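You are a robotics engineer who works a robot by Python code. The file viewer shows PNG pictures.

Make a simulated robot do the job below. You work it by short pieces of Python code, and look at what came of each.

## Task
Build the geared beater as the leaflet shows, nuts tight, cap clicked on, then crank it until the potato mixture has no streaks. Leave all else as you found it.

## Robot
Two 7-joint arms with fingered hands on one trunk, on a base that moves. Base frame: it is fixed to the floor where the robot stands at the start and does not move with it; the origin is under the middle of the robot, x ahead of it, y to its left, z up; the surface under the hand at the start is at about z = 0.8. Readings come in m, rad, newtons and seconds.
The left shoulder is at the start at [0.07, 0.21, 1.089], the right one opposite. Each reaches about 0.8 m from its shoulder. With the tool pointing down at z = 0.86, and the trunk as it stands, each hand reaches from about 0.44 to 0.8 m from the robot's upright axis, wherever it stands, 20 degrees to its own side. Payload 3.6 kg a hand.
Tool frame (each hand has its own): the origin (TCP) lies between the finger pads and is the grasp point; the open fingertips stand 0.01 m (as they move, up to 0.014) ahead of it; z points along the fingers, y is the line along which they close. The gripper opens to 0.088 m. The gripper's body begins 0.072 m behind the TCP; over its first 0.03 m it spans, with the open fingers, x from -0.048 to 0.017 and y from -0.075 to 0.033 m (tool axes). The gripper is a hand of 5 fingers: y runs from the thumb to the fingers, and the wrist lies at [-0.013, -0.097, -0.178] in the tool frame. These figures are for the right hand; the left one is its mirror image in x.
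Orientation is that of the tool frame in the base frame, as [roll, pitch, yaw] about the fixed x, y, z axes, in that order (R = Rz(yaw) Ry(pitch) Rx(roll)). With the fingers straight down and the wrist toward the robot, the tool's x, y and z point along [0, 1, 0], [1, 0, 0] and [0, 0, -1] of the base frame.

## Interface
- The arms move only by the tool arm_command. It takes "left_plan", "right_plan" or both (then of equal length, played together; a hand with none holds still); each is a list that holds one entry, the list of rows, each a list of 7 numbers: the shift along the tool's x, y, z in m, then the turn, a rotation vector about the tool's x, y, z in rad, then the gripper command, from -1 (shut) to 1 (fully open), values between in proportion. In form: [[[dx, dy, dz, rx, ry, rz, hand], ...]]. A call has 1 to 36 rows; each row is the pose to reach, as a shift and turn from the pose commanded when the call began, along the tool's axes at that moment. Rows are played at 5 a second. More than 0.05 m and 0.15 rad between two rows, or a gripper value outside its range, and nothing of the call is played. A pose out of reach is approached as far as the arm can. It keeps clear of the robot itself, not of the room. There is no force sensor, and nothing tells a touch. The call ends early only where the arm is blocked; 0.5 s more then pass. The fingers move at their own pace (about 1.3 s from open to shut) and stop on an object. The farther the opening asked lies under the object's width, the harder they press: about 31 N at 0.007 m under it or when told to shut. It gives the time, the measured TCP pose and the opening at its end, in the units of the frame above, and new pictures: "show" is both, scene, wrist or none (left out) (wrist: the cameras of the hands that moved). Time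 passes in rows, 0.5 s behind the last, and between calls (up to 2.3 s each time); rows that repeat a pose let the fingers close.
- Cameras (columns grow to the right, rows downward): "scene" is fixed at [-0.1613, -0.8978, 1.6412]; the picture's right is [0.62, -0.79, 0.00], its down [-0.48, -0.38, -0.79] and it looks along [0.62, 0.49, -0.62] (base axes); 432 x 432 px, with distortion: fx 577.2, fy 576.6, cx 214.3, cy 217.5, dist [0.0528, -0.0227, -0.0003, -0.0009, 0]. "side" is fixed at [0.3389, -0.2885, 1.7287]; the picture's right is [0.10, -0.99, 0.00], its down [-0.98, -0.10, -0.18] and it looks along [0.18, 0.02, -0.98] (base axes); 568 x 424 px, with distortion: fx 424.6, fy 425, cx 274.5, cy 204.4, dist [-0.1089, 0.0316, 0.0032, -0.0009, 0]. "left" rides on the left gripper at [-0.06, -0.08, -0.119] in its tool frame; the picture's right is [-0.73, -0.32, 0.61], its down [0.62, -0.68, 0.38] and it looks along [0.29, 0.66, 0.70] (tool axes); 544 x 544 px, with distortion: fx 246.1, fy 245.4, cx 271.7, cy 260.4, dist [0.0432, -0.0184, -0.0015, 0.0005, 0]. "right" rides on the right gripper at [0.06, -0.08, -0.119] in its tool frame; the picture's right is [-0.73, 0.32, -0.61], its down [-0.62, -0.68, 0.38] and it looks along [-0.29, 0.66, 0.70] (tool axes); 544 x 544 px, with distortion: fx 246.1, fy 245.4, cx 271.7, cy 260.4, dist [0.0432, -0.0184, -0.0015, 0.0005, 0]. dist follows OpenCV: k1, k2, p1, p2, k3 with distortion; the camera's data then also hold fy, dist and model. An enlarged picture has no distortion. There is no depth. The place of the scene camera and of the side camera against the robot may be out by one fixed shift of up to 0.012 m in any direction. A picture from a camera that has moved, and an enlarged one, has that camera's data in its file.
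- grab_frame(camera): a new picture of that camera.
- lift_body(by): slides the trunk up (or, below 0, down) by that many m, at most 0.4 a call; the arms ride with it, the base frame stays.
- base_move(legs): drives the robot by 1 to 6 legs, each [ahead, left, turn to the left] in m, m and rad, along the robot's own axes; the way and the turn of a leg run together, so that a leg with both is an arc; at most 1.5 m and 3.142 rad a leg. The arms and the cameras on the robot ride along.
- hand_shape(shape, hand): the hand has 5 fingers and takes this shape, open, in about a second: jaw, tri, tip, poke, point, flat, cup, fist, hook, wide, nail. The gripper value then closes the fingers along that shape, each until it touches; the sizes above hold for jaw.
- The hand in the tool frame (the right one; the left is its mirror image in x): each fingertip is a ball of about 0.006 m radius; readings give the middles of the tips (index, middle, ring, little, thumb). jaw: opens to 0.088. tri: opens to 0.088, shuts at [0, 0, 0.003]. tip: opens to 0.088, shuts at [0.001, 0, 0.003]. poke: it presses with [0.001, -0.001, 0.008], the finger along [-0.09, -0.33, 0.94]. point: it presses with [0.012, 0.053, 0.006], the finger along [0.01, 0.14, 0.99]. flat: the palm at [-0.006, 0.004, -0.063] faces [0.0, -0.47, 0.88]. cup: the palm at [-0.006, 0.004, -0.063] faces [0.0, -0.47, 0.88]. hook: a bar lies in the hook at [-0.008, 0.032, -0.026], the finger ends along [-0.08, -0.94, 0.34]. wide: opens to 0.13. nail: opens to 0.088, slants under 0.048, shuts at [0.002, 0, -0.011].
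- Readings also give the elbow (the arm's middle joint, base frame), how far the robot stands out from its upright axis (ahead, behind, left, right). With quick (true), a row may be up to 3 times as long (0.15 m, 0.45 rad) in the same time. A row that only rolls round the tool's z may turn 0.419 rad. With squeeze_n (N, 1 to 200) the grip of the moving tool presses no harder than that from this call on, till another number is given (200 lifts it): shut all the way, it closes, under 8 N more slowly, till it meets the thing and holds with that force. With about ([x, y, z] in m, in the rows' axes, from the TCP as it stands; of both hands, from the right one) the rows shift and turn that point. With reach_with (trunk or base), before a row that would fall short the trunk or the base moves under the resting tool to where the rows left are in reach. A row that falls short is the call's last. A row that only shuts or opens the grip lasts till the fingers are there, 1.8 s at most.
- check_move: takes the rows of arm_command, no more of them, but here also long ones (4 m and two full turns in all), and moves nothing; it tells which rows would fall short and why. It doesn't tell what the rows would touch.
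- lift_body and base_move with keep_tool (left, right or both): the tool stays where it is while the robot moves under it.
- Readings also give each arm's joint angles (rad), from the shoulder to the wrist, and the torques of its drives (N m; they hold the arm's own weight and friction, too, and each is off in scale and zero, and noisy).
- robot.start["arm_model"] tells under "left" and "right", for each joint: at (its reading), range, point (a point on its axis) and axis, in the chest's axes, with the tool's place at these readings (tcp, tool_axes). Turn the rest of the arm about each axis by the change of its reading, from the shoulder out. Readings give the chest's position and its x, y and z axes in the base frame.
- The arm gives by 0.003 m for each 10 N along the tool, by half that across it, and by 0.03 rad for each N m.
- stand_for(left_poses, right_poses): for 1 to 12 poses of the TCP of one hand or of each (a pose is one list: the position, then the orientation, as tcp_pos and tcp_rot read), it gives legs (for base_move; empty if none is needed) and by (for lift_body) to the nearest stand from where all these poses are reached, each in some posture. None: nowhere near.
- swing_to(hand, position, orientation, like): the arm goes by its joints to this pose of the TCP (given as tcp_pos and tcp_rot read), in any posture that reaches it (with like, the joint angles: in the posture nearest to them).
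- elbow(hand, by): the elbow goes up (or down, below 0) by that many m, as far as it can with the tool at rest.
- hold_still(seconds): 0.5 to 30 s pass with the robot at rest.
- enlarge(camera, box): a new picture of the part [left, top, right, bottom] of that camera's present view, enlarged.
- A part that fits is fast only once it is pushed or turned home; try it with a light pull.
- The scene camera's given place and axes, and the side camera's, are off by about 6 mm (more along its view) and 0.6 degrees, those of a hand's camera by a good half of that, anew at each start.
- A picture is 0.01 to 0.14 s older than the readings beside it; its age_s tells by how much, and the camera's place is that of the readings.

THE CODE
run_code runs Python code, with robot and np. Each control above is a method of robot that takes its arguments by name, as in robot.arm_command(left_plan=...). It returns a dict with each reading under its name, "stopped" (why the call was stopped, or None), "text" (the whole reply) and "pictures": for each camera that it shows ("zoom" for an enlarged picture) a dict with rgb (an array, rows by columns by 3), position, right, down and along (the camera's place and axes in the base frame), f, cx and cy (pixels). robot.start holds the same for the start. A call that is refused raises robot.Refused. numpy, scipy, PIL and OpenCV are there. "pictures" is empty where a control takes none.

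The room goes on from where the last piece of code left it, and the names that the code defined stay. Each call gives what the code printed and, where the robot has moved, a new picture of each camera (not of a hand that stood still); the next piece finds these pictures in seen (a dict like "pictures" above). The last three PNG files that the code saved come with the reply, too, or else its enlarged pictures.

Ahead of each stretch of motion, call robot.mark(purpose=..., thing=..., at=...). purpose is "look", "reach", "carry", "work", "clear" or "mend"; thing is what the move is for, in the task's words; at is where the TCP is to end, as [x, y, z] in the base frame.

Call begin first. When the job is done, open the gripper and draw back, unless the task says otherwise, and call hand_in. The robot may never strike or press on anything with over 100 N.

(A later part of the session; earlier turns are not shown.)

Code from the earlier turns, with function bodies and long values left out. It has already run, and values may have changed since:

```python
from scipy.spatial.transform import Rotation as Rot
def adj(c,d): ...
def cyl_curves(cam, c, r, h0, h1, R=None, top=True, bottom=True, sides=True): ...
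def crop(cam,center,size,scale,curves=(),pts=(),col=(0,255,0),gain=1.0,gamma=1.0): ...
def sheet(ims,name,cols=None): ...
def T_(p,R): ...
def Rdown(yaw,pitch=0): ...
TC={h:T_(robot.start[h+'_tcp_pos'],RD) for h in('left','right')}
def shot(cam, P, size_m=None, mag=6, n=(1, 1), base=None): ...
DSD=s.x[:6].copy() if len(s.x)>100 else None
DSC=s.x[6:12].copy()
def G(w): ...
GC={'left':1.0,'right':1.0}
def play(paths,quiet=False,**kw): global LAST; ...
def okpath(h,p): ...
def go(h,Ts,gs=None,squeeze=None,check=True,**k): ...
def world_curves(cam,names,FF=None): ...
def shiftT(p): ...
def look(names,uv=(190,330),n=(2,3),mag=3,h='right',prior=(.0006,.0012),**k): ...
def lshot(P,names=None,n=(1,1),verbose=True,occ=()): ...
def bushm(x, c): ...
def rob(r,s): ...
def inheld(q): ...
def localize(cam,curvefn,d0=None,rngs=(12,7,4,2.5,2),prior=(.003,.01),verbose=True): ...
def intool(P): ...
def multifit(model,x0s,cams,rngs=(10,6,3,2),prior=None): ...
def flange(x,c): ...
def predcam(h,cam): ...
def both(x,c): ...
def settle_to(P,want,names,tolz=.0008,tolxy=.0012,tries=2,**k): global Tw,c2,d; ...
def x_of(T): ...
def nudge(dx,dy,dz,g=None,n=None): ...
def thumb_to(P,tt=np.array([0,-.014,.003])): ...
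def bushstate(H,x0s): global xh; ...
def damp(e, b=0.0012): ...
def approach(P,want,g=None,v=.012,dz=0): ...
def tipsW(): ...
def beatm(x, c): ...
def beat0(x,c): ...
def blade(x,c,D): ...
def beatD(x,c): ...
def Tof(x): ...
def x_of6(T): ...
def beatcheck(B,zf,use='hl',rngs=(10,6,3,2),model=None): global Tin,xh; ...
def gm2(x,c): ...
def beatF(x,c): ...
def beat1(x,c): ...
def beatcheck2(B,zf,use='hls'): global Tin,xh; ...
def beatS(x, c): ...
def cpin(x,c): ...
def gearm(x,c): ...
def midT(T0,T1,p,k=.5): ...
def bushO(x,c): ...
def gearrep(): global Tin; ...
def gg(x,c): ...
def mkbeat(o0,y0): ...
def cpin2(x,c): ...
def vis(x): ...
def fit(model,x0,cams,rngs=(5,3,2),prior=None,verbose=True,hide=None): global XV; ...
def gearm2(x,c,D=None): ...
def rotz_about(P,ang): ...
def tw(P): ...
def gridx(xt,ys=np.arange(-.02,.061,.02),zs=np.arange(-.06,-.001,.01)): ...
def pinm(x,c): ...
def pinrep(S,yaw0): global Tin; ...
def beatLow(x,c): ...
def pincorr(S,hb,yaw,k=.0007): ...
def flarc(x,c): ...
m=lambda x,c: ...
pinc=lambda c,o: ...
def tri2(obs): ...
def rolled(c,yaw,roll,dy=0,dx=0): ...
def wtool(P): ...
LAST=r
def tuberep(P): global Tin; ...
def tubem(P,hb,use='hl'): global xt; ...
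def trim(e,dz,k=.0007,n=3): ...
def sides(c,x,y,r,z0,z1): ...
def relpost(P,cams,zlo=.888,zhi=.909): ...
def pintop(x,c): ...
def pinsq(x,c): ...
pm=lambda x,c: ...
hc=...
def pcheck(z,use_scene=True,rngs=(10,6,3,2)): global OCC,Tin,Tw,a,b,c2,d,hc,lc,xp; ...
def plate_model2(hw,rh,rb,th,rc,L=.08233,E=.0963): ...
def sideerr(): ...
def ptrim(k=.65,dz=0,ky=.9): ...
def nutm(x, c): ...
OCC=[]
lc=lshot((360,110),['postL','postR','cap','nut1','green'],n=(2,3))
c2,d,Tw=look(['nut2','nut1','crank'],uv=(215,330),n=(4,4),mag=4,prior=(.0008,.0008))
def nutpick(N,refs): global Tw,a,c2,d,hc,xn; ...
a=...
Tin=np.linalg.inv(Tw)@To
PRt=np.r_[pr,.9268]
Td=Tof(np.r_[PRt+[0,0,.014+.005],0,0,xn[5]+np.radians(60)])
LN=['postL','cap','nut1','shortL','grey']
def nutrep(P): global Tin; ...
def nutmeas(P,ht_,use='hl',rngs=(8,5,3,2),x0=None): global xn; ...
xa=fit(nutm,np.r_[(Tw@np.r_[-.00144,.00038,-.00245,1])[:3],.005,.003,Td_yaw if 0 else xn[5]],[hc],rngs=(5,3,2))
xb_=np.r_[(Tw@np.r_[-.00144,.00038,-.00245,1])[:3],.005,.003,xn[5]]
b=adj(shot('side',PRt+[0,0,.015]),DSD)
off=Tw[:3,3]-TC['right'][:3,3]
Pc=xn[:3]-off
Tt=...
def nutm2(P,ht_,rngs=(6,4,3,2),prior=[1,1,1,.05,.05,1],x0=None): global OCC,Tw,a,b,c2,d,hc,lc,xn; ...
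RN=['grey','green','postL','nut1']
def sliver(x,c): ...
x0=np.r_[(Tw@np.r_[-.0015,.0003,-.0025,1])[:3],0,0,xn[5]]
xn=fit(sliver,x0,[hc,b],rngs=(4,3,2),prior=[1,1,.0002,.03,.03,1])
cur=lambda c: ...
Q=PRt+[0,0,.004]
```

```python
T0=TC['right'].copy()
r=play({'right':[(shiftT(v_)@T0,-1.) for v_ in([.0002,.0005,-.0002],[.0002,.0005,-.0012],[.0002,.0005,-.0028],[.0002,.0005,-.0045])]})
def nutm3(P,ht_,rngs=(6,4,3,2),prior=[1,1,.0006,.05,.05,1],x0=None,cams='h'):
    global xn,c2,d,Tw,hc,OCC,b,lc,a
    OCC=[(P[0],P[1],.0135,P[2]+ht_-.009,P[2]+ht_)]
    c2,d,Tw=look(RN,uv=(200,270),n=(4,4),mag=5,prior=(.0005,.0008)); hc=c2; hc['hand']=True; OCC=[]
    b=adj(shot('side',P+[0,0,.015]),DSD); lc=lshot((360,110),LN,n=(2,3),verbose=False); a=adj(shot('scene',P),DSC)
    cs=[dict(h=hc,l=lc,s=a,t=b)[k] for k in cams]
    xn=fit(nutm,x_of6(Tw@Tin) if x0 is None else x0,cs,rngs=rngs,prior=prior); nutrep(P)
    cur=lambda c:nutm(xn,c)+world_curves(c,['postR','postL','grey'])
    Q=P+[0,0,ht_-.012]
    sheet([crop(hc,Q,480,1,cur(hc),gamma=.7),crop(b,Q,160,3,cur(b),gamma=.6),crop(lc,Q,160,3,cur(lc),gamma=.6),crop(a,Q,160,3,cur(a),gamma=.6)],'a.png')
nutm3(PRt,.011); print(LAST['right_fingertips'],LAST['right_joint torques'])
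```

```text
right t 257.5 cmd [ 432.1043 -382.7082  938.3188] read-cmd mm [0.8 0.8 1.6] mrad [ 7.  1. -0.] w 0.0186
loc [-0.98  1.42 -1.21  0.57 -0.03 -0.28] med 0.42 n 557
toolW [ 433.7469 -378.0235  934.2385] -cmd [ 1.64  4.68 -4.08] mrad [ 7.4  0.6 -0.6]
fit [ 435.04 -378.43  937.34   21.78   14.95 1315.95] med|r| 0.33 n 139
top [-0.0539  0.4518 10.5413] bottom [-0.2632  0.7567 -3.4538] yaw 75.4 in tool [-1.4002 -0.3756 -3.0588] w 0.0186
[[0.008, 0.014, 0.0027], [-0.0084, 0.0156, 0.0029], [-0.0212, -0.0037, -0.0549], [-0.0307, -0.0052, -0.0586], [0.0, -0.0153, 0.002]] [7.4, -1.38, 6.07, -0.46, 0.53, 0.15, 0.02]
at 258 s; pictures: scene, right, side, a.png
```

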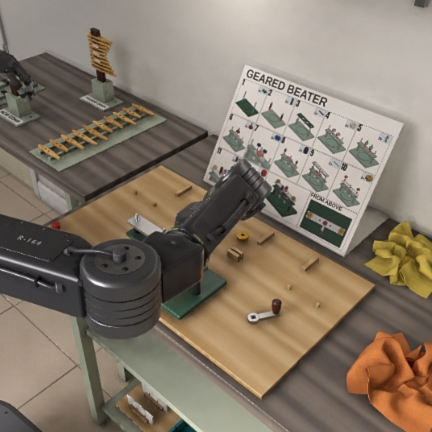

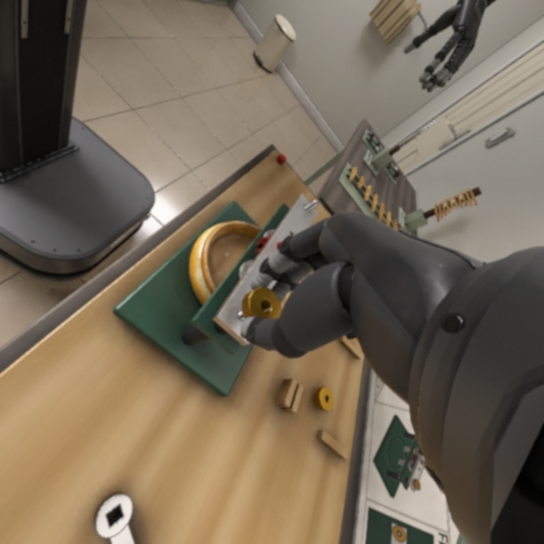

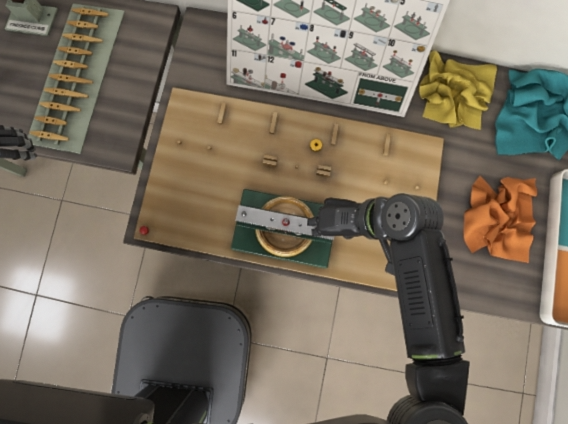

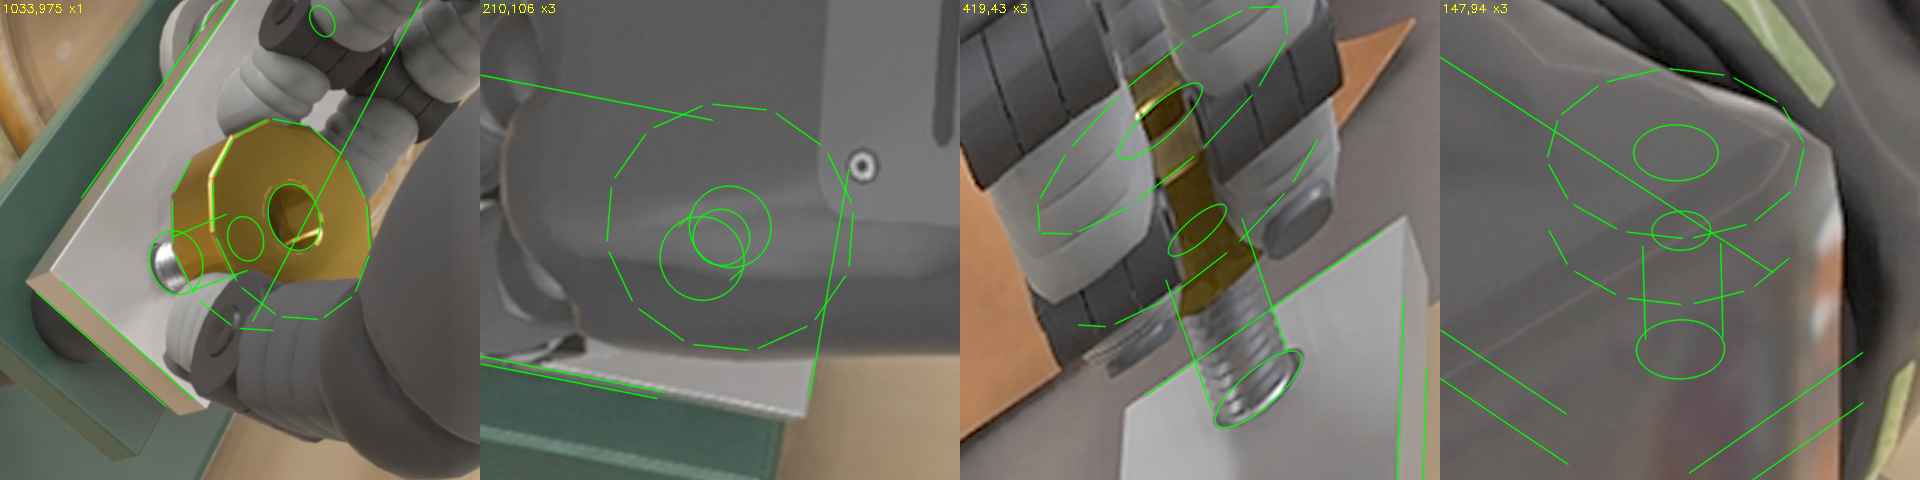

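```python
r=nudge(0,-.0001,-.004,n=4)
nutm3(PRt,.007); print(LAST['right_fingertips'],LAST['right_joint torques'])
```

```text
right t 258.5 cmd [ 432.1043 -382.8082  934.3188] read-cmd mm [-0.2  1.3  1.8] mrad [ 4.  2. -0.] w 0.0186
loc [-0.47  0.26 -0.78  2.83 -0.62 -0.26] med 0.4 n 542
toolW [ 433.3247 -378.5012  931.1011] -cmd [ 1.22  4.31 -3.22] mrad [ 6.7  1.  -0.7]
fit [ 434.76 -378.75  934.04   20.58   12.37 1316.52] med|r| 0.32 n 140
top [-0.3362  0.1317  7.2381] bottom [-0.5094  0.4198 -6.7579] yaw 75.4 in tool [-1.534  -0.2228 -2.8867] w 0.0186
[[0.008, 0.014, 0.0027], [-0.0084, 0.0156, 0.0029], [-0.0212, -0.0037, -0.0549], [-0.0307, -0.0052, -0.0586], [0.0, -0.0153, 0.002]] [7.23, -0.61, 6.01, 0.07, 0.48, 0.16, 0.0]
at 259 s; pictures: scene, right, side, a.png
```

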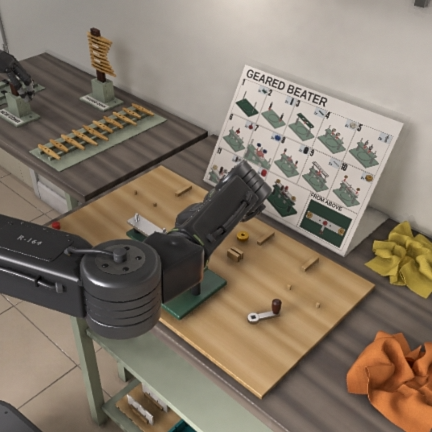

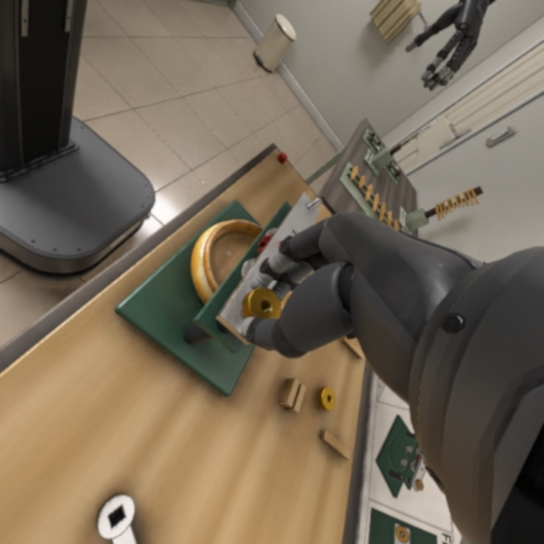

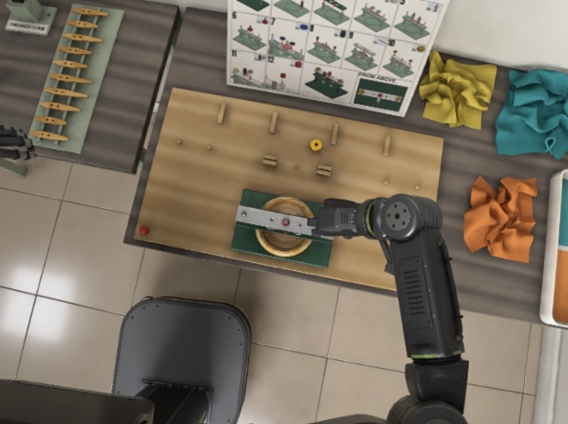

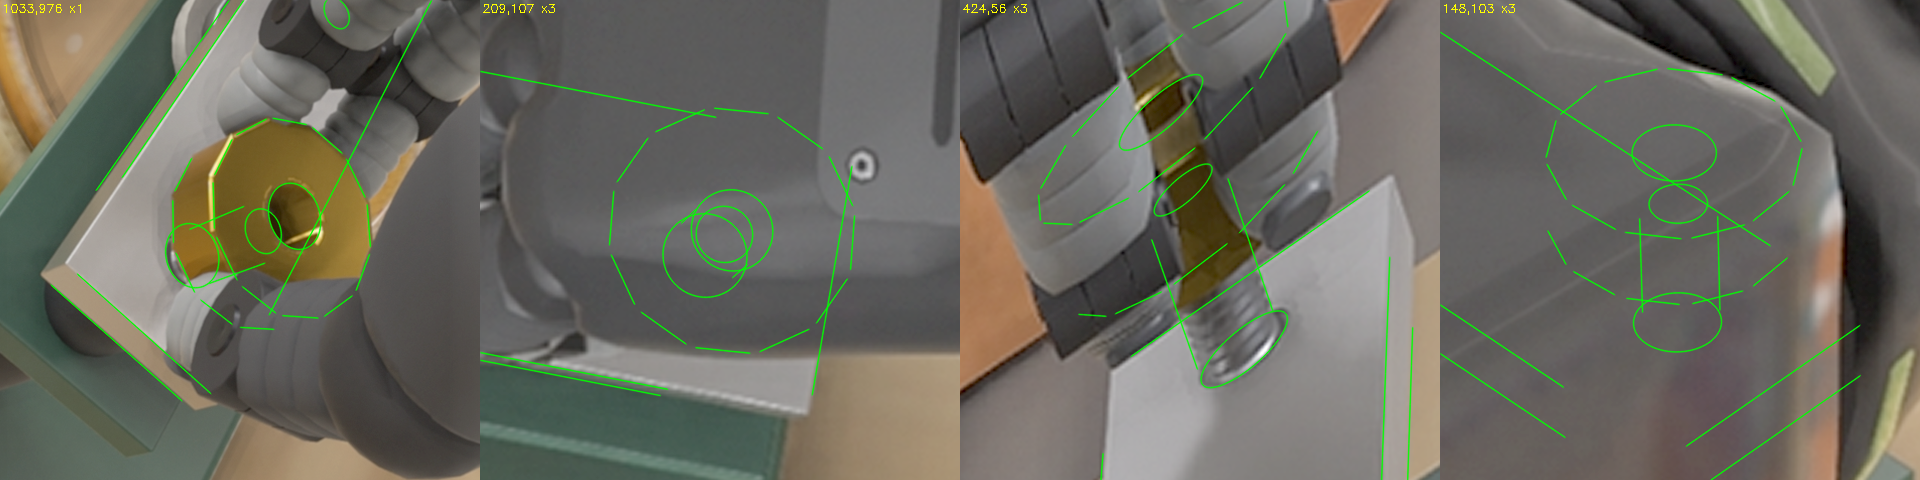

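```python
r=nudge(0,0,-.004,n=4)
nutm3(PRt,.003); print(LAST['right_fingertips'],LAST['right_joint torques'])
```

```text
right t 259.7 cmd [ 432.1043 -382.8082  930.3188] read-cmd mm [-1.2  1.1  1.2] mrad [ 4.  2. -0.] w 0.0186
loc [ 0.7   0.82 -0.64  2.43 -0.36  0.11] med 0.44 n 516
toolW [ 433.436  -378.1721  926.5878] -cmd [ 1.33  4.64 -3.73] mrad [ 6.3  1.2 -0.3]
fit [ 435.34 -378.66  929.31   30.79   -9.49 1251.25] med|r| 0.49 n 141
top [0.2431 0.215  2.5148] bottom [  0.376   0.646 -11.478] yaw 71.7 in tool [-1.9918 -0.4757 -2.6631] w 0.0186
[[0.008, 0.014, 0.0027], [-0.0084, 0.0156, 0.0029], [-0.0212, -0.0037, -0.0549], [-0.0307, -0.0052, -0.0586], [0.0, -0.0153, 0.002]] [7.92, -1.02, 6.33, 0.53, 0.9, 0.05, 0.05]
at 260 s; pictures: scene, right, side, a.png
```

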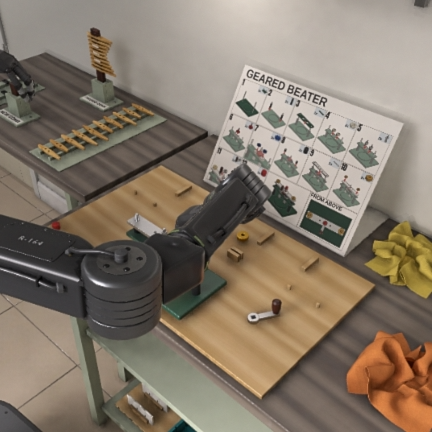

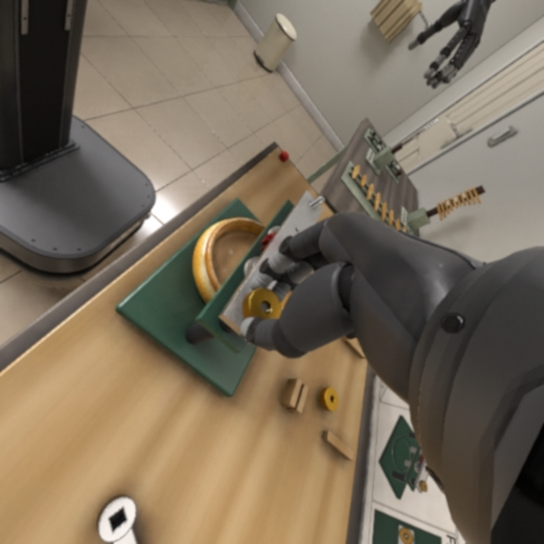

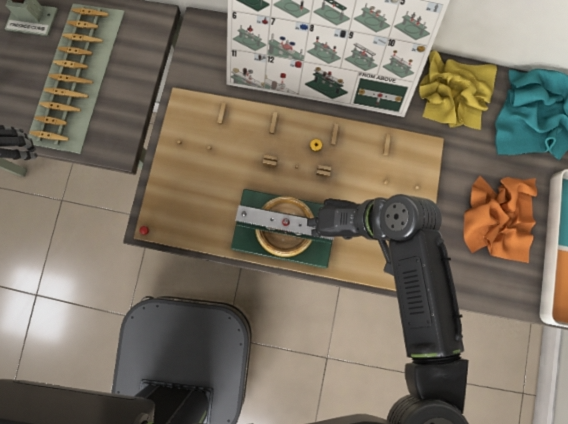

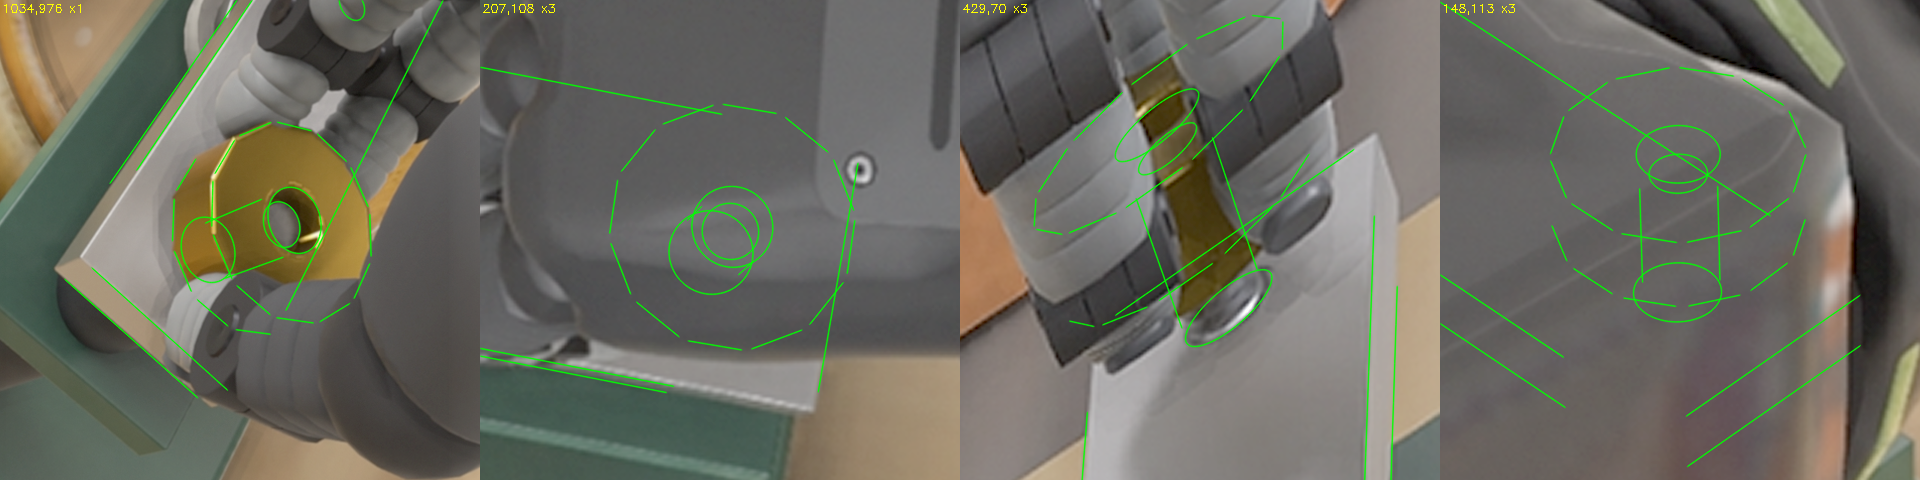

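```python
robot.mark(purpose='work',thing='brass nut (right)',at=list(TC['right'][:3,3]))
def screw(P,ang,dz,off0=None,off1=None,g=None,squeeze=None,w=.14):
    # turn the tool about the post's axis by ang degrees (negative = clockwise from above)
    off0=(Tw[:3,3]-TC['right'][:3,3]) if off0 is None else np.array(off0); off1=off0 if off1 is None else np.array(off1)
    T0=shiftT(off0)@TC['right']; L=abs(np.radians(ang))/w; n=int(np.ceil(L))
    while True:
        k=np.arange(n); wt=np.minimum(1,np.minimum((k+.8)/2.2,(n-k-.35)/2.6))
        if L*wt.max()/wt.sum()<=1: break
        n+=1
    uu=np.cumsum(wt)/wt.sum()
    p=[(shiftT(-(off0+(off1-off0)*s_)+[0,0,dz*s_])@rotz_about(P,np.radians(ang)*s_)@T0,GC['right'] if g is None else g) for s_ in uu]
    assert okpath('right',p)
    return play({'right':p},**({'squeeze_n':squeeze} if squeeze else {}))
o0=Tw[:3,3]-TC['right'][:3,3]
r=screw(PRt,-65,-.001,o0,[.0021,.0044,o0[2]])
nutm3(PRt,.002,cams='hl'); print(LAST['right_fingertips'],LAST['right_joint torques'])
```

```text
right t 262.4 cmd [ 432.9313 -381.4776  929.3188] read-cmd mm [-0.2  2.5  1.5] mrad [4. 2. 1.] w 0.0196
loc [ 0.45  0.29  0.57  0.56  0.24 -1.12] med 0.53 n 519
toolW [ 434.8985 -376.3591  926.8298] -cmd [ 1.97  5.12 -2.49] mrad [ 4.6  2.3 -0.4]
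fit [ 435.09 -378.66  929.68  -23.04  -16.94  132.31] med|r| 0.41 n 305
top [-0.0063  0.2173  2.8786] bottom [  0.2309  -0.1052 -11.1157] yaw 7.6 in tool [-2.2473 -0.8065 -2.7825] w 0.0196
[[0.0062, 0.0143, 0.0015], [-0.0086, 0.0151, 0.0032], [-0.0212, -0.0037, -0.0549], [-0.0307, -0.0052, -0.0586], [0.0, -0.0153, 0.002]] [5.34, 0.34, 7.08, -0.82, -0.56, 1.13, 0.01]
at 262 s; pictures: scene, right, side, a.png
```

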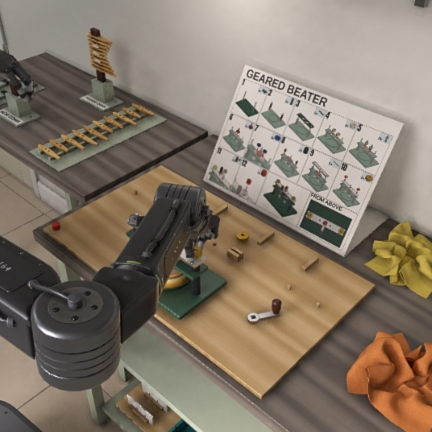

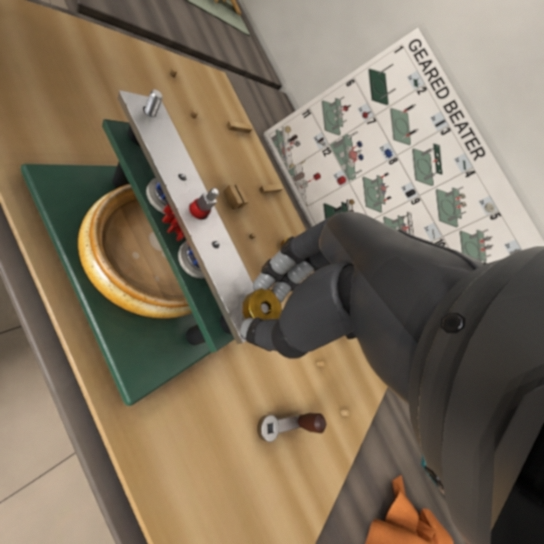

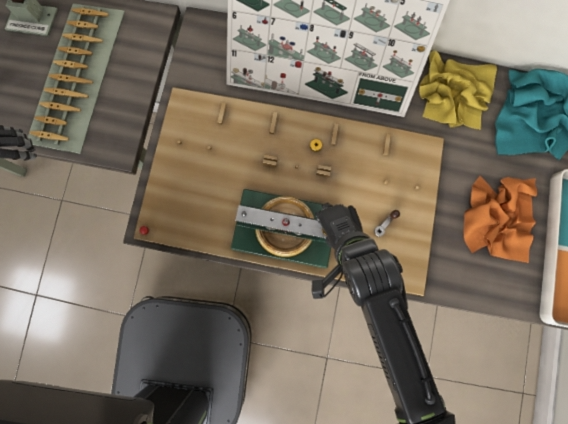

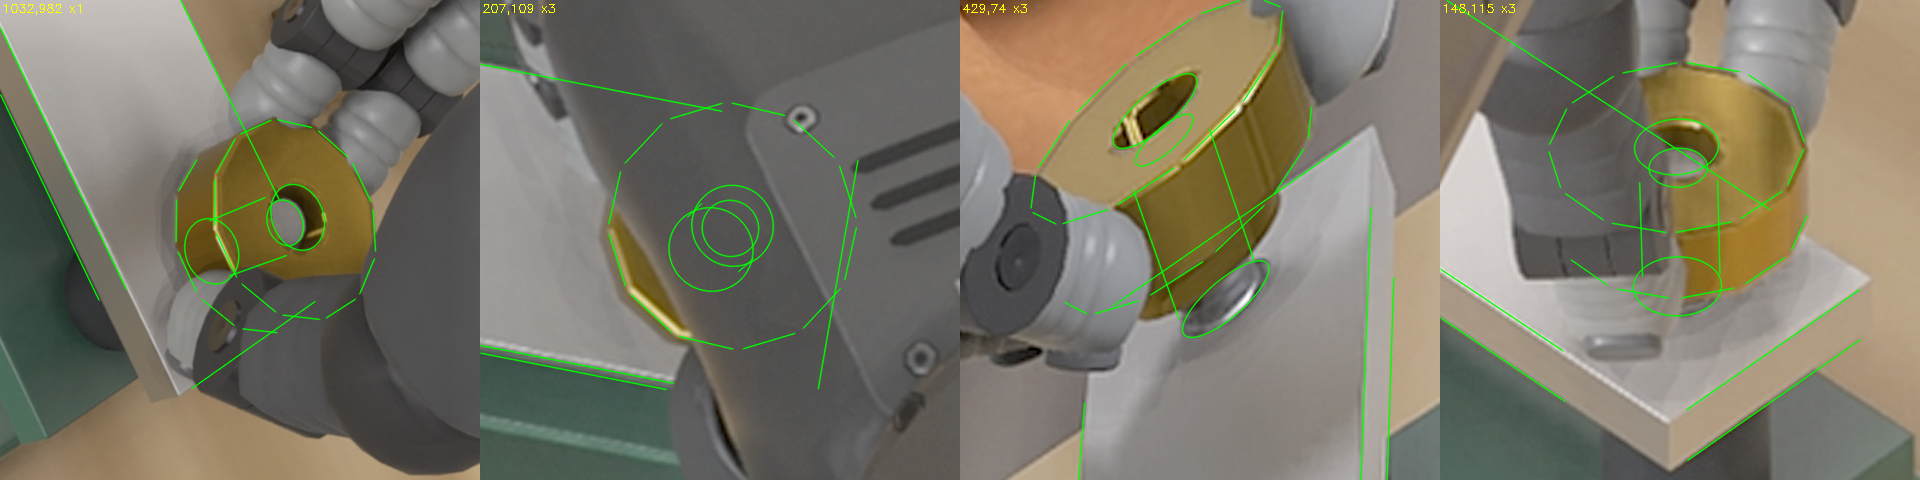

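```python
o0=Tw[:3,3]-TC['right'][:3,3]
r=screw(PRt,-68,-.003,o0,[.002,.0048,o0[2]])
nutm3(PRt,.001,cams='hl'); print(LAST['right_fingertips'],LAST['right_joint torques'])
```

```text
right t 265.1 cmd [ 435.3544 -382.5537  926.3188] read-cmd mm [-0.1  3.7  4.8] mrad [ 1. -9. -0.] w 0.0187
loc [ 1.12 -1.1  -0.73 -0.52  1.08 -1.71] med 0.57 n 404
toolW [ 437.9025 -377.7007  925.9047] -cmd [ 2.55  4.85 -0.41] mrad [ 0.4 -7.7 -2. ]
fit [ 435.15 -378.42  929.48  -16.8     8.51 -989.93] med|r| 0.41 n 317
top [0.0587 0.4532 2.6833] bottom [ -0.0604   0.2181 -11.3143] yaw -56.7 in tool [-2.5076 -1.4988 -3.5162] w 0.0187
[[0.0073, 0.0129, 0.0014], [-0.0057, 0.0151, 0.0036], [-0.0212, -0.0037, -0.0549], [-0.0307, -0.0052, -0.0586], [-0.0011, -0.0168, 0.002]] [6.03, -5.58, 4.18, -1.74, -0.74, -0.31, 0.07]
at 265 s; pictures: scene, right, side, a.png
```

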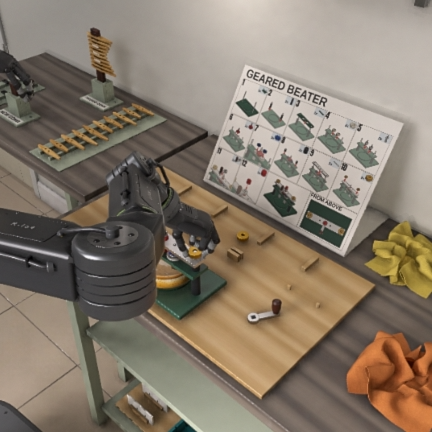

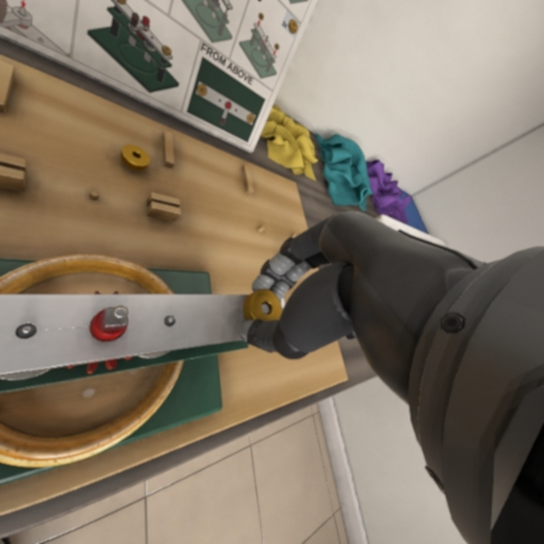

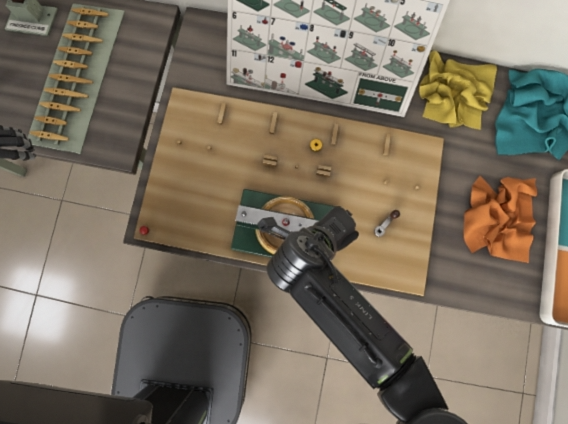

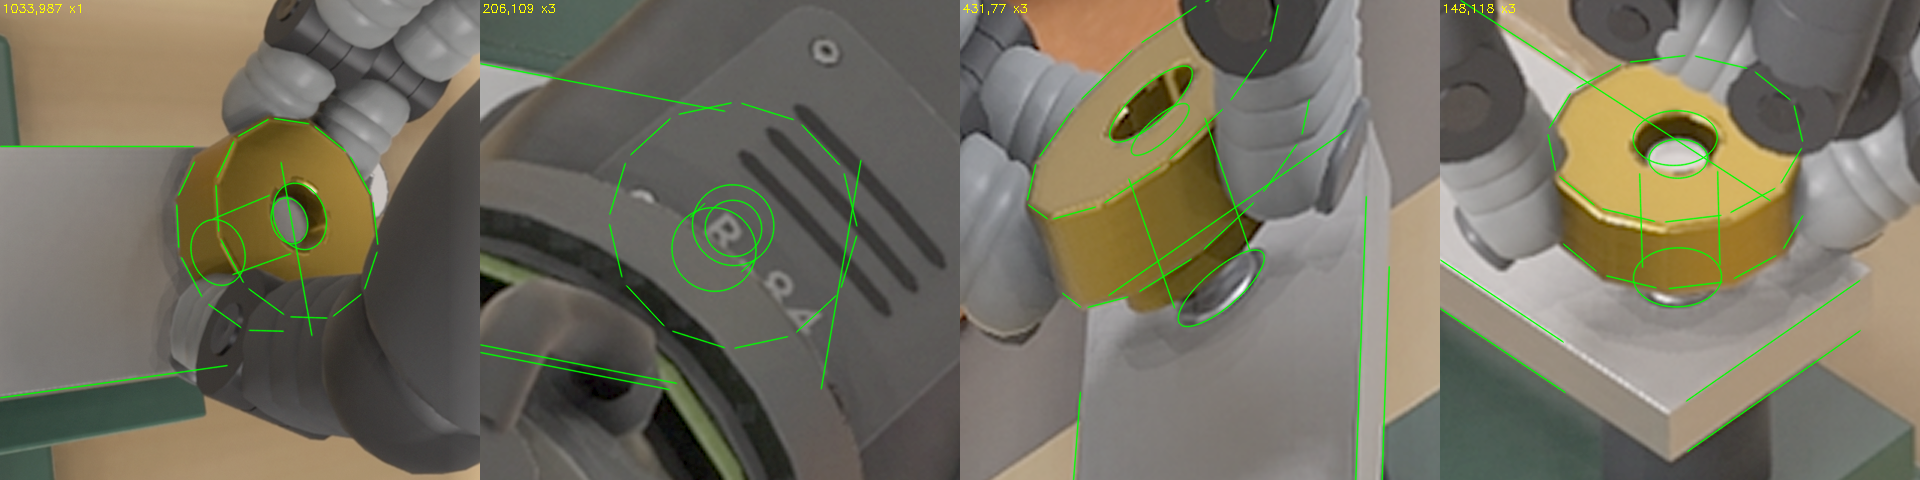

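```python
def nutpose(P,ztop,yaw,off,want=(-.0007,.0002,-.0015)):
    R=Rdown(yaw,0); return T_(np.r_[P[:2],ztop]-R@np.array(want)-np.array(off),R)
def offR(yaw): return np.array([np.interp(yaw,[-45,25,105],[.0024,.002,.0013]),.0047,np.interp(yaw,[-45,105],[-.0022,-.0033])])
def yawof(T): return np.degrees(np.arctan2(T[1,1],T[0,1]))
def sweep(P,y0,y1,z0,z1,offf,g,w=.145,T0=None):
    L=abs(np.radians(y1-y0))/w; n=int(np.ceil(L))
    while True:
        k=np.arange(n); wt=np.minimum(1,np.minimum((k+.8)/2.2,(n-k-.35)/2.6))
        if L*wt.max()/wt.sum()<=1: break
        n+=1
    uu=np.cumsum(wt)/wt.sum(); out=[]
    Ta=nutpose(P,z0,y0,offf(y0))
    dp=np.zeros(3) if T0 is None else T0[:3,3]-Ta[:3,3]; dr=np.zeros(3) if T0 is None else Rot.from_matrix(T0[:3,:3]@Ta[:3,:3].T).as_rotvec()
    for s_ in uu:
        y=y0+(y1-y0)*s_; T=nutpose(P,z0+(z1-z0)*s_,y,offf(y)); f=max(0,1-2*s_)
        T[:3,3]+=dp*f; T[:3,:3]=Rot.from_rotvec(dr*f).as_matrix()@T[:3,:3]; out.append((T,g))
    return out
y0=yawof(TC['right']); print(y0)
Tu=shiftT([0,0,.002])@TC['right']
r=play({'right':[(Tu,-1.),(Tu,G(.037))]})
p=sweep(PRt,y0,104,.929,.929,offR,G(.037),w=.138,T0=Tu); assert okpath('right',p)
r=play({'right':p})
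xprev=xn.copy()
nutm3(PRt,.002,cams='hl',x0=xprev,prior=[.001,.001,.001,.02,.02,1]); print(LAST['right_fingertips'])
```

```text
-42.58178195871171
right t 266.9 cmd [ 435.3544 -382.5537  928.3188] read-cmd mm [-0.6  2.3  2.5] mrad [ 1. -2.  3.] w 0.0379
right t 271.5 cmd [ 433.1531 -383.9403  930.7927] read-cmd mm [0.3 2.  1.4] mrad [5. 3. 3.] w 0.038
loc [-0.54  0.74 -0.53  1.17 -0.3   2.3 ] med 0.45 n 239
toolW [ 434.5734 -378.5255  927.2908] -cmd [ 1.42  5.41 -3.5 ] mrad [6.1 3.  5.5]
fit [ 435.13 -378.98  929.5     6.25   26.58 -983.87] med|r| 0.58 n 295
top [ 0.0327 -0.1021  2.7014] bottom [ -0.3393  -0.0147 -11.2933] yaw -56.4 in tool [-0.4196 -0.5613 -2.2151] w 0.038
[[0.0073, 0.0247, 0.0029], [-0.0067, 0.0238, 0.0031], [-0.0211, -0.0065, -0.0473], [-0.0318, -0.0069, -0.0519], [0.0007, -0.0246, 0.0023]]
at 272 s; pictures: scene, right, side, a.png
```

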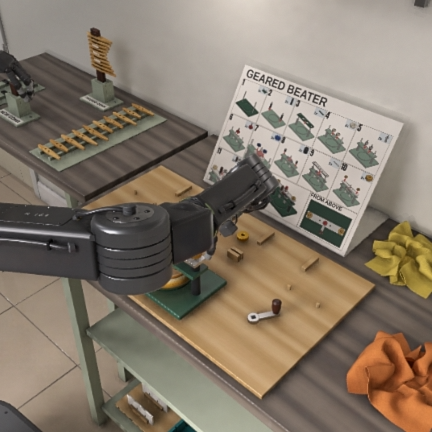

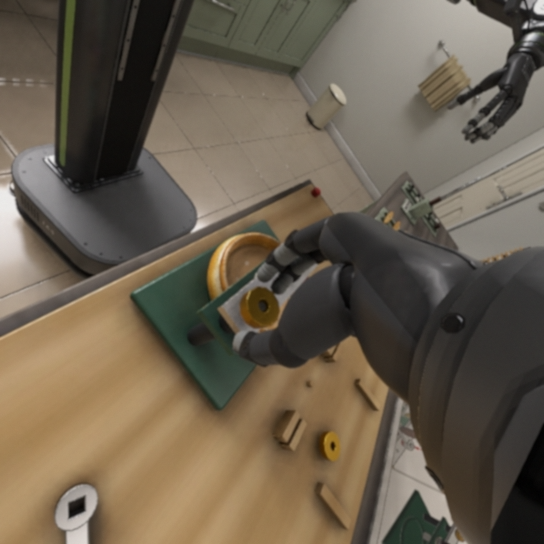

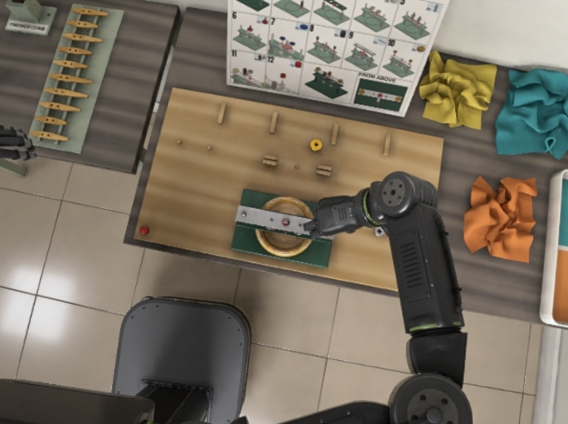

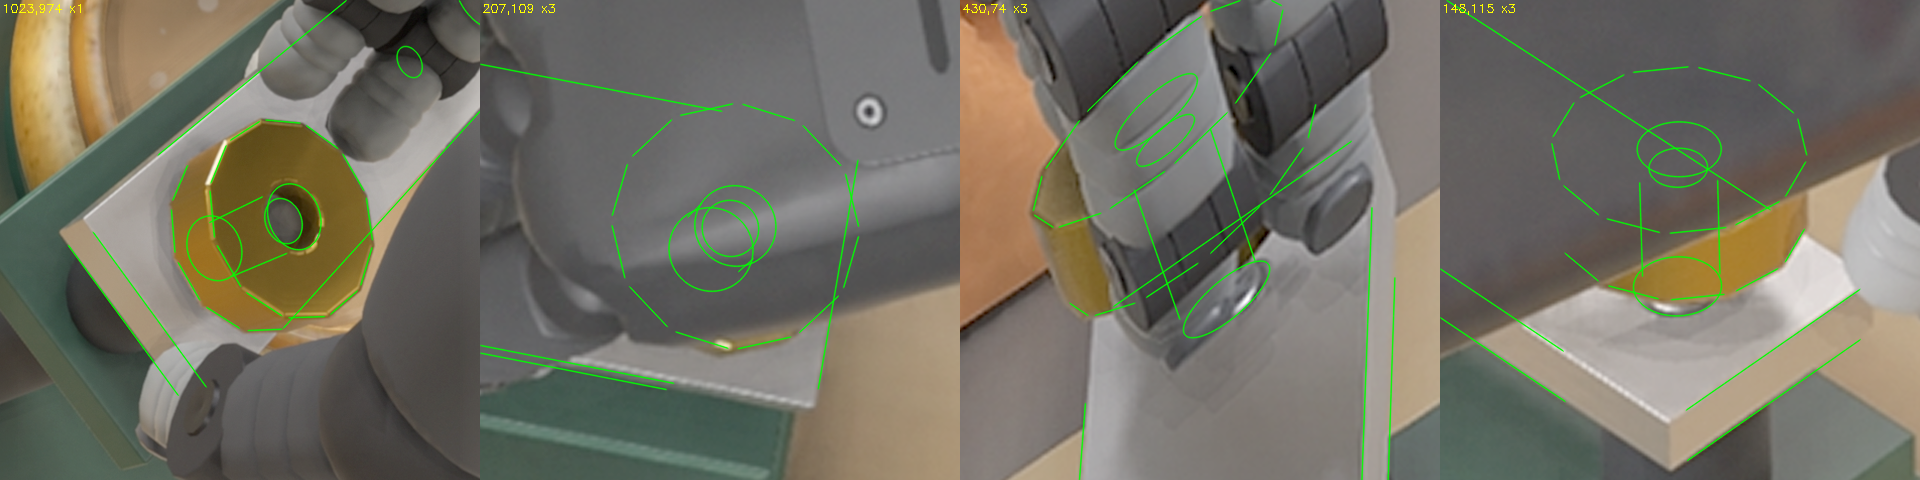

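```python
def stroke(P,y0,y1,z0,z1,offf,sq=14):
    T0=TC['right'].copy()
    play({'right':[(T0,-1.)]},squeeze_n=sq,quiet=True)
    p=sweep(P,y0,y1,z0,z1,offf,-1.,w=.14,T0=T0); assert okpath('right',p)
    return play({'right':p})
def back(P,y0,y1,z0,z1,offf):
    T0=TC['right'].copy()
    play({'right':[(T0,G(.037))]},quiet=True)
    p=sweep(P,y0,y1,z0,z1,offf,G(.037),w=.145,T0=T0); assert okpath('right',p)
    return play({'right':p})
r=stroke(PRt,104,-46,.929,.928,offR)
nutm3(PRt,.001,cams='hls',prior=[.001,.001,.001,.02,.02,1],x0=np.r_[PRt+[0,0,.002],0,0,xn[5]-np.radians(146)]); print(LAST['right_fingertips'],LAST['right_joint torques'])
```

```text
right t 277.6 cmd [ 433.0573 -382.9468  928.7   ] read-cmd mm [1.  3.7 3. ] mrad [-2. -0.  4.] w 0.0194
loc [ 0.52 -0.66  0.06 -0.53  0.85 -1.85] med 0.56 n 417
toolW [ 436.1183 -377.5593  927.2999] -cmd [ 3.06  5.39 -1.4 ] mrad [-2.4  0.5  2.2]
fit [  434.95  -378.93   928.73   -14.95    -5.9  -3580.41] med|r| 0.52 n 456
top [-0.1402 -0.0491  1.9298] bottom [ -0.0577  -0.2585 -12.0684] yaw -205.1 in tool [-1.7913  0.1713 -1.4262] w 0.0194
[[0.0071, 0.0154, 0.0029], [-0.007, 0.0161, 0.0033], [-0.0211, -0.0038, -0.0547], [-0.0304, -0.0047, -0.0594], [0.0007, -0.015, 0.0018]] [5.87, -6.07, 4.01, -1.33, -0.27, -0.81, -0.01]
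at 278 s; pictures: scene, right, side, a.png
```

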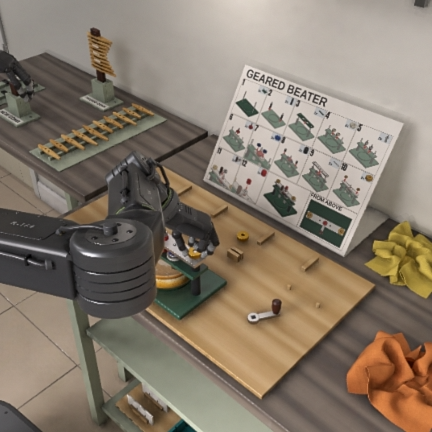

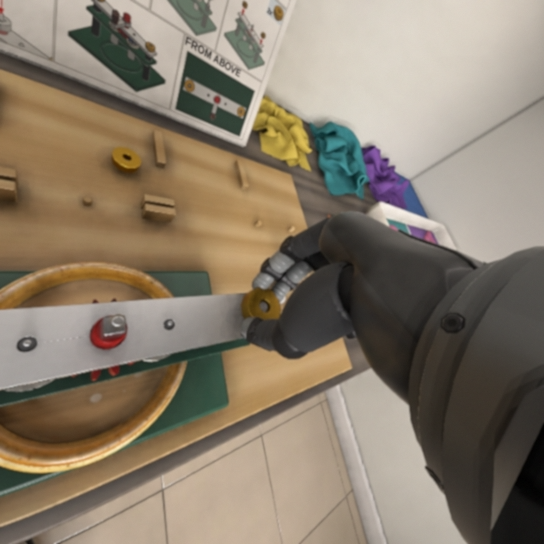

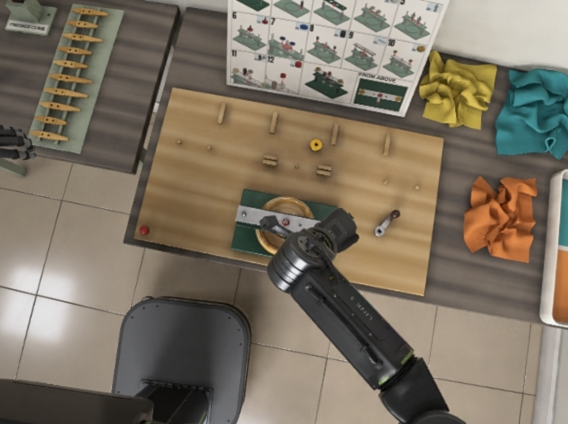

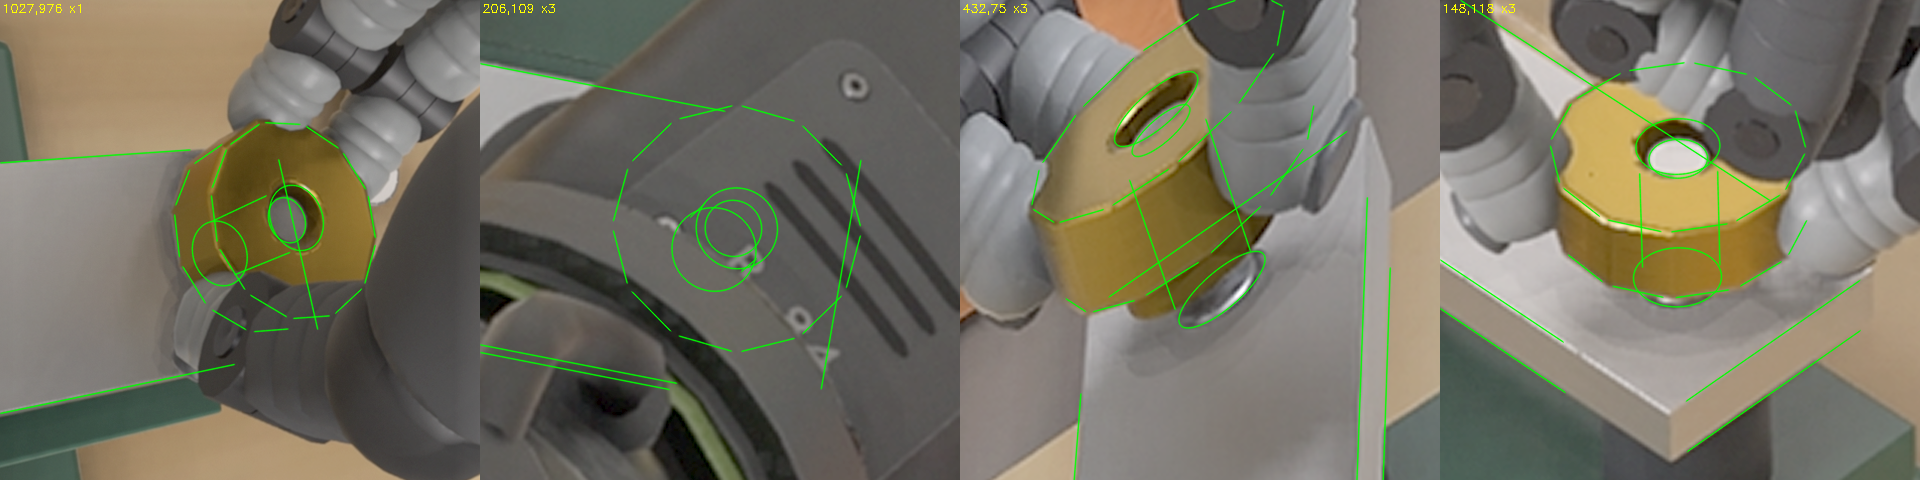

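```python
def boss(x,c): return cyl_curves(c,[PRt[0],PRt[1],0],x[0],x[1],x[1]+.002,top=False)
xb=multifit(boss,[[r_,z_] for r_ in(.007,.008,.009) for z_ in(.9135,.9148)],[lc],rngs=(4,3,2))
sheet([crop(lc,PRt-[0,0,.008],120,6,boss(xb,lc)+world_curves(lc,['grey']),gamma=.6),crop(lc,PRt-[0,0,.008],120,6,gamma=.6)],'a.png')
```

```text
best 0.59 [  7.97 914.85]
at 278 s; pictures: a.png
```

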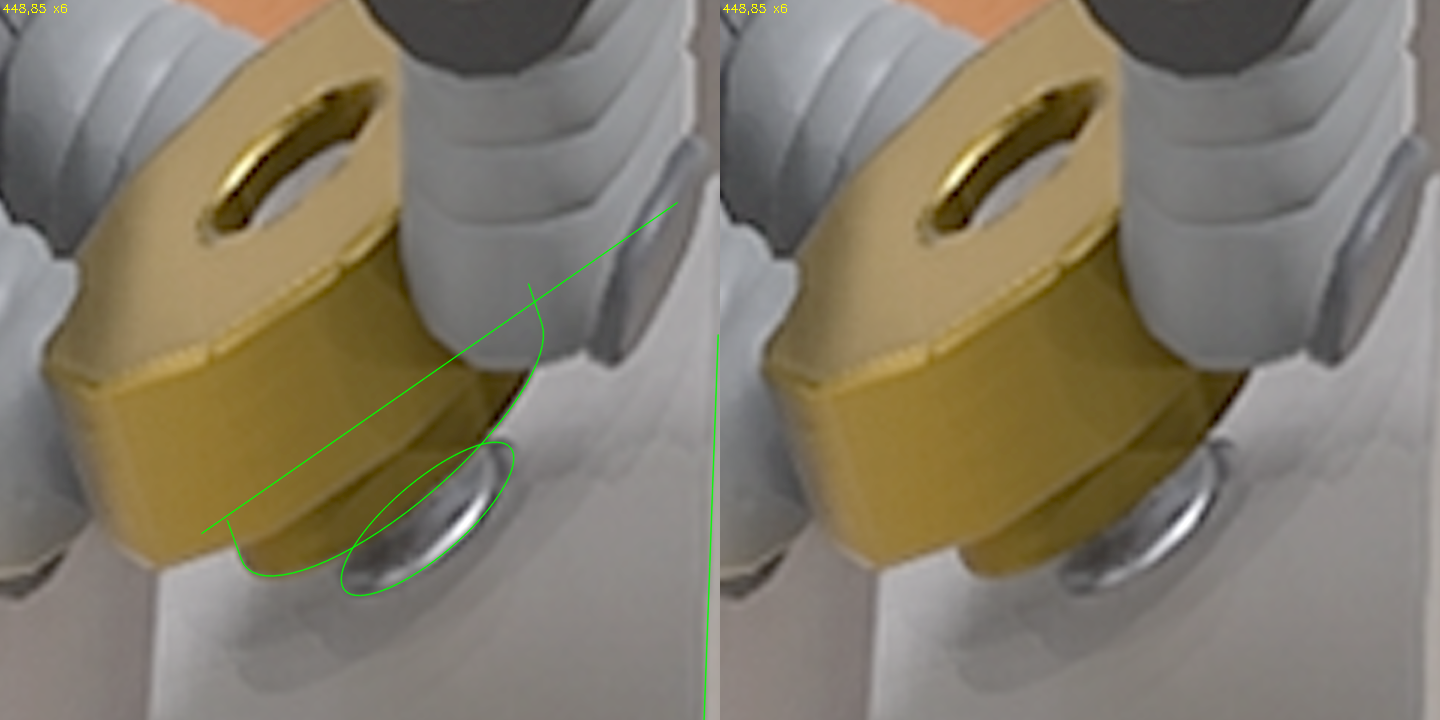

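```python
def offR(yaw): return np.array([np.interp(yaw,[-45,25,105],[.003,.002,.0014]),.0053,np.interp(yaw,[-45,105],[-.0018,-.0035])])
def gap(P,z0):
    m=lambda x,c: cyl_curves(c,[P[0],P[1],0],.008,x[0],x[0]+.002,top=False)
    return multifit(m,[[z0-.0005],[z0+.0003]],[lc],rngs=(3,2))[0]-.9106
def cycle(P,ya,yb,offf,dzs=.0006,sq=14,cams='hls'):
    global xn
    zt=xn[2]; ynut=xn[5]
    back(P,yawof(TC['right']),ya,zt,zt-.0002,offf)
    stroke(P,ya,yb,zt-.0002,zt-.0002-dzs,offf,sq)
    nutm3(P,zt-P[2],cams=cams,prior=[.001,.001,.001,.02,.02,1],x0=np.r_[P[:2],zt-dzs,0,0,ynut-np.radians(ya-yb)])
    print('turned',np.degrees(xn[5]-ynut).round(1),'gap',gap(P,xn[2]-.0139)*1000,LAST['right_joint torques'])
for i in range(2): cycle(PRt,104,-46,offR)
```

```text
right t 283.9 cmd [ 433.0543 -384.5403  930.5185] read-cmd mm [0.1 0.7 2.3] mrad [5. 1. 3.] w 0.0356
right t 290.2 cmd [ 432.4573 -383.5468  928.2298] read-cmd mm [2.5 4.1 3. ] mrad [ 0. -5.  6.] w 0.0168
loc [ 0.17 -1.25  0.23 -0.53  1.84 -1.22] med 0.57 n 413
toolW [ 436.6135 -378.3366  926.9518] -cmd [ 4.16  5.21 -1.28] mrad [-0.3 -3.5  4.8]
fit [  434.96  -378.79   928.08   -10.41   -11.01 -6088.33] med|r| 0.59 n 474
top [-0.1363  0.0891  1.2808] bottom [  0.0178  -0.0566 -12.7176] yaw -348.8 in tool [-1.4989 -0.8308 -1.1348] w 0.0168
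best 0.52 [914.26]
turned -143.7 gap 3.6645909779738917 [4.88, -5.24, 2.79, -1.24, 0.11, -1.69, -0.18]
right t 296.3 cmd [ 433.0543 -384.5403  929.8695] read-cmd mm [0.5 2.5 0. ] mrad [ 4. -5.  2.] w 0.0374
right t 302.6 cmd [ 432.4573 -383.5468  927.5808] read-cmd mm [-0.5  3.   1.5] mrad [ 1. -0.  2.] w 0.0189
loc [ 0.8  -0.88  1.76 -1.04 -0.79 -1.51] med 0.71 n 412
toolW [ 434.5439 -379.1356  926.483 ] -cmd [ 2.09  4.41 -1.1 ] mrad [ 0.1 -1.1  0.5]
fit [  434.8   -379.13   927.69   -17.64    27.82 -8581.94] med|r| 0.6 n 463
top [-0.2907 -0.2535  0.8934] bottom [ -0.6801  -0.5003 -13.099 ] yaw -491.7 in tool [ 0.1902  0.1764 -1.2101] w 0.0189
best 0.53 [913.84]
turned -142.9 gap 3.2361406143015525 [4.95, -5.27, 4.19, -1.36, -0.39, -0.72, -0.05]
at 303 s; pictures: scene, side, a.png
```

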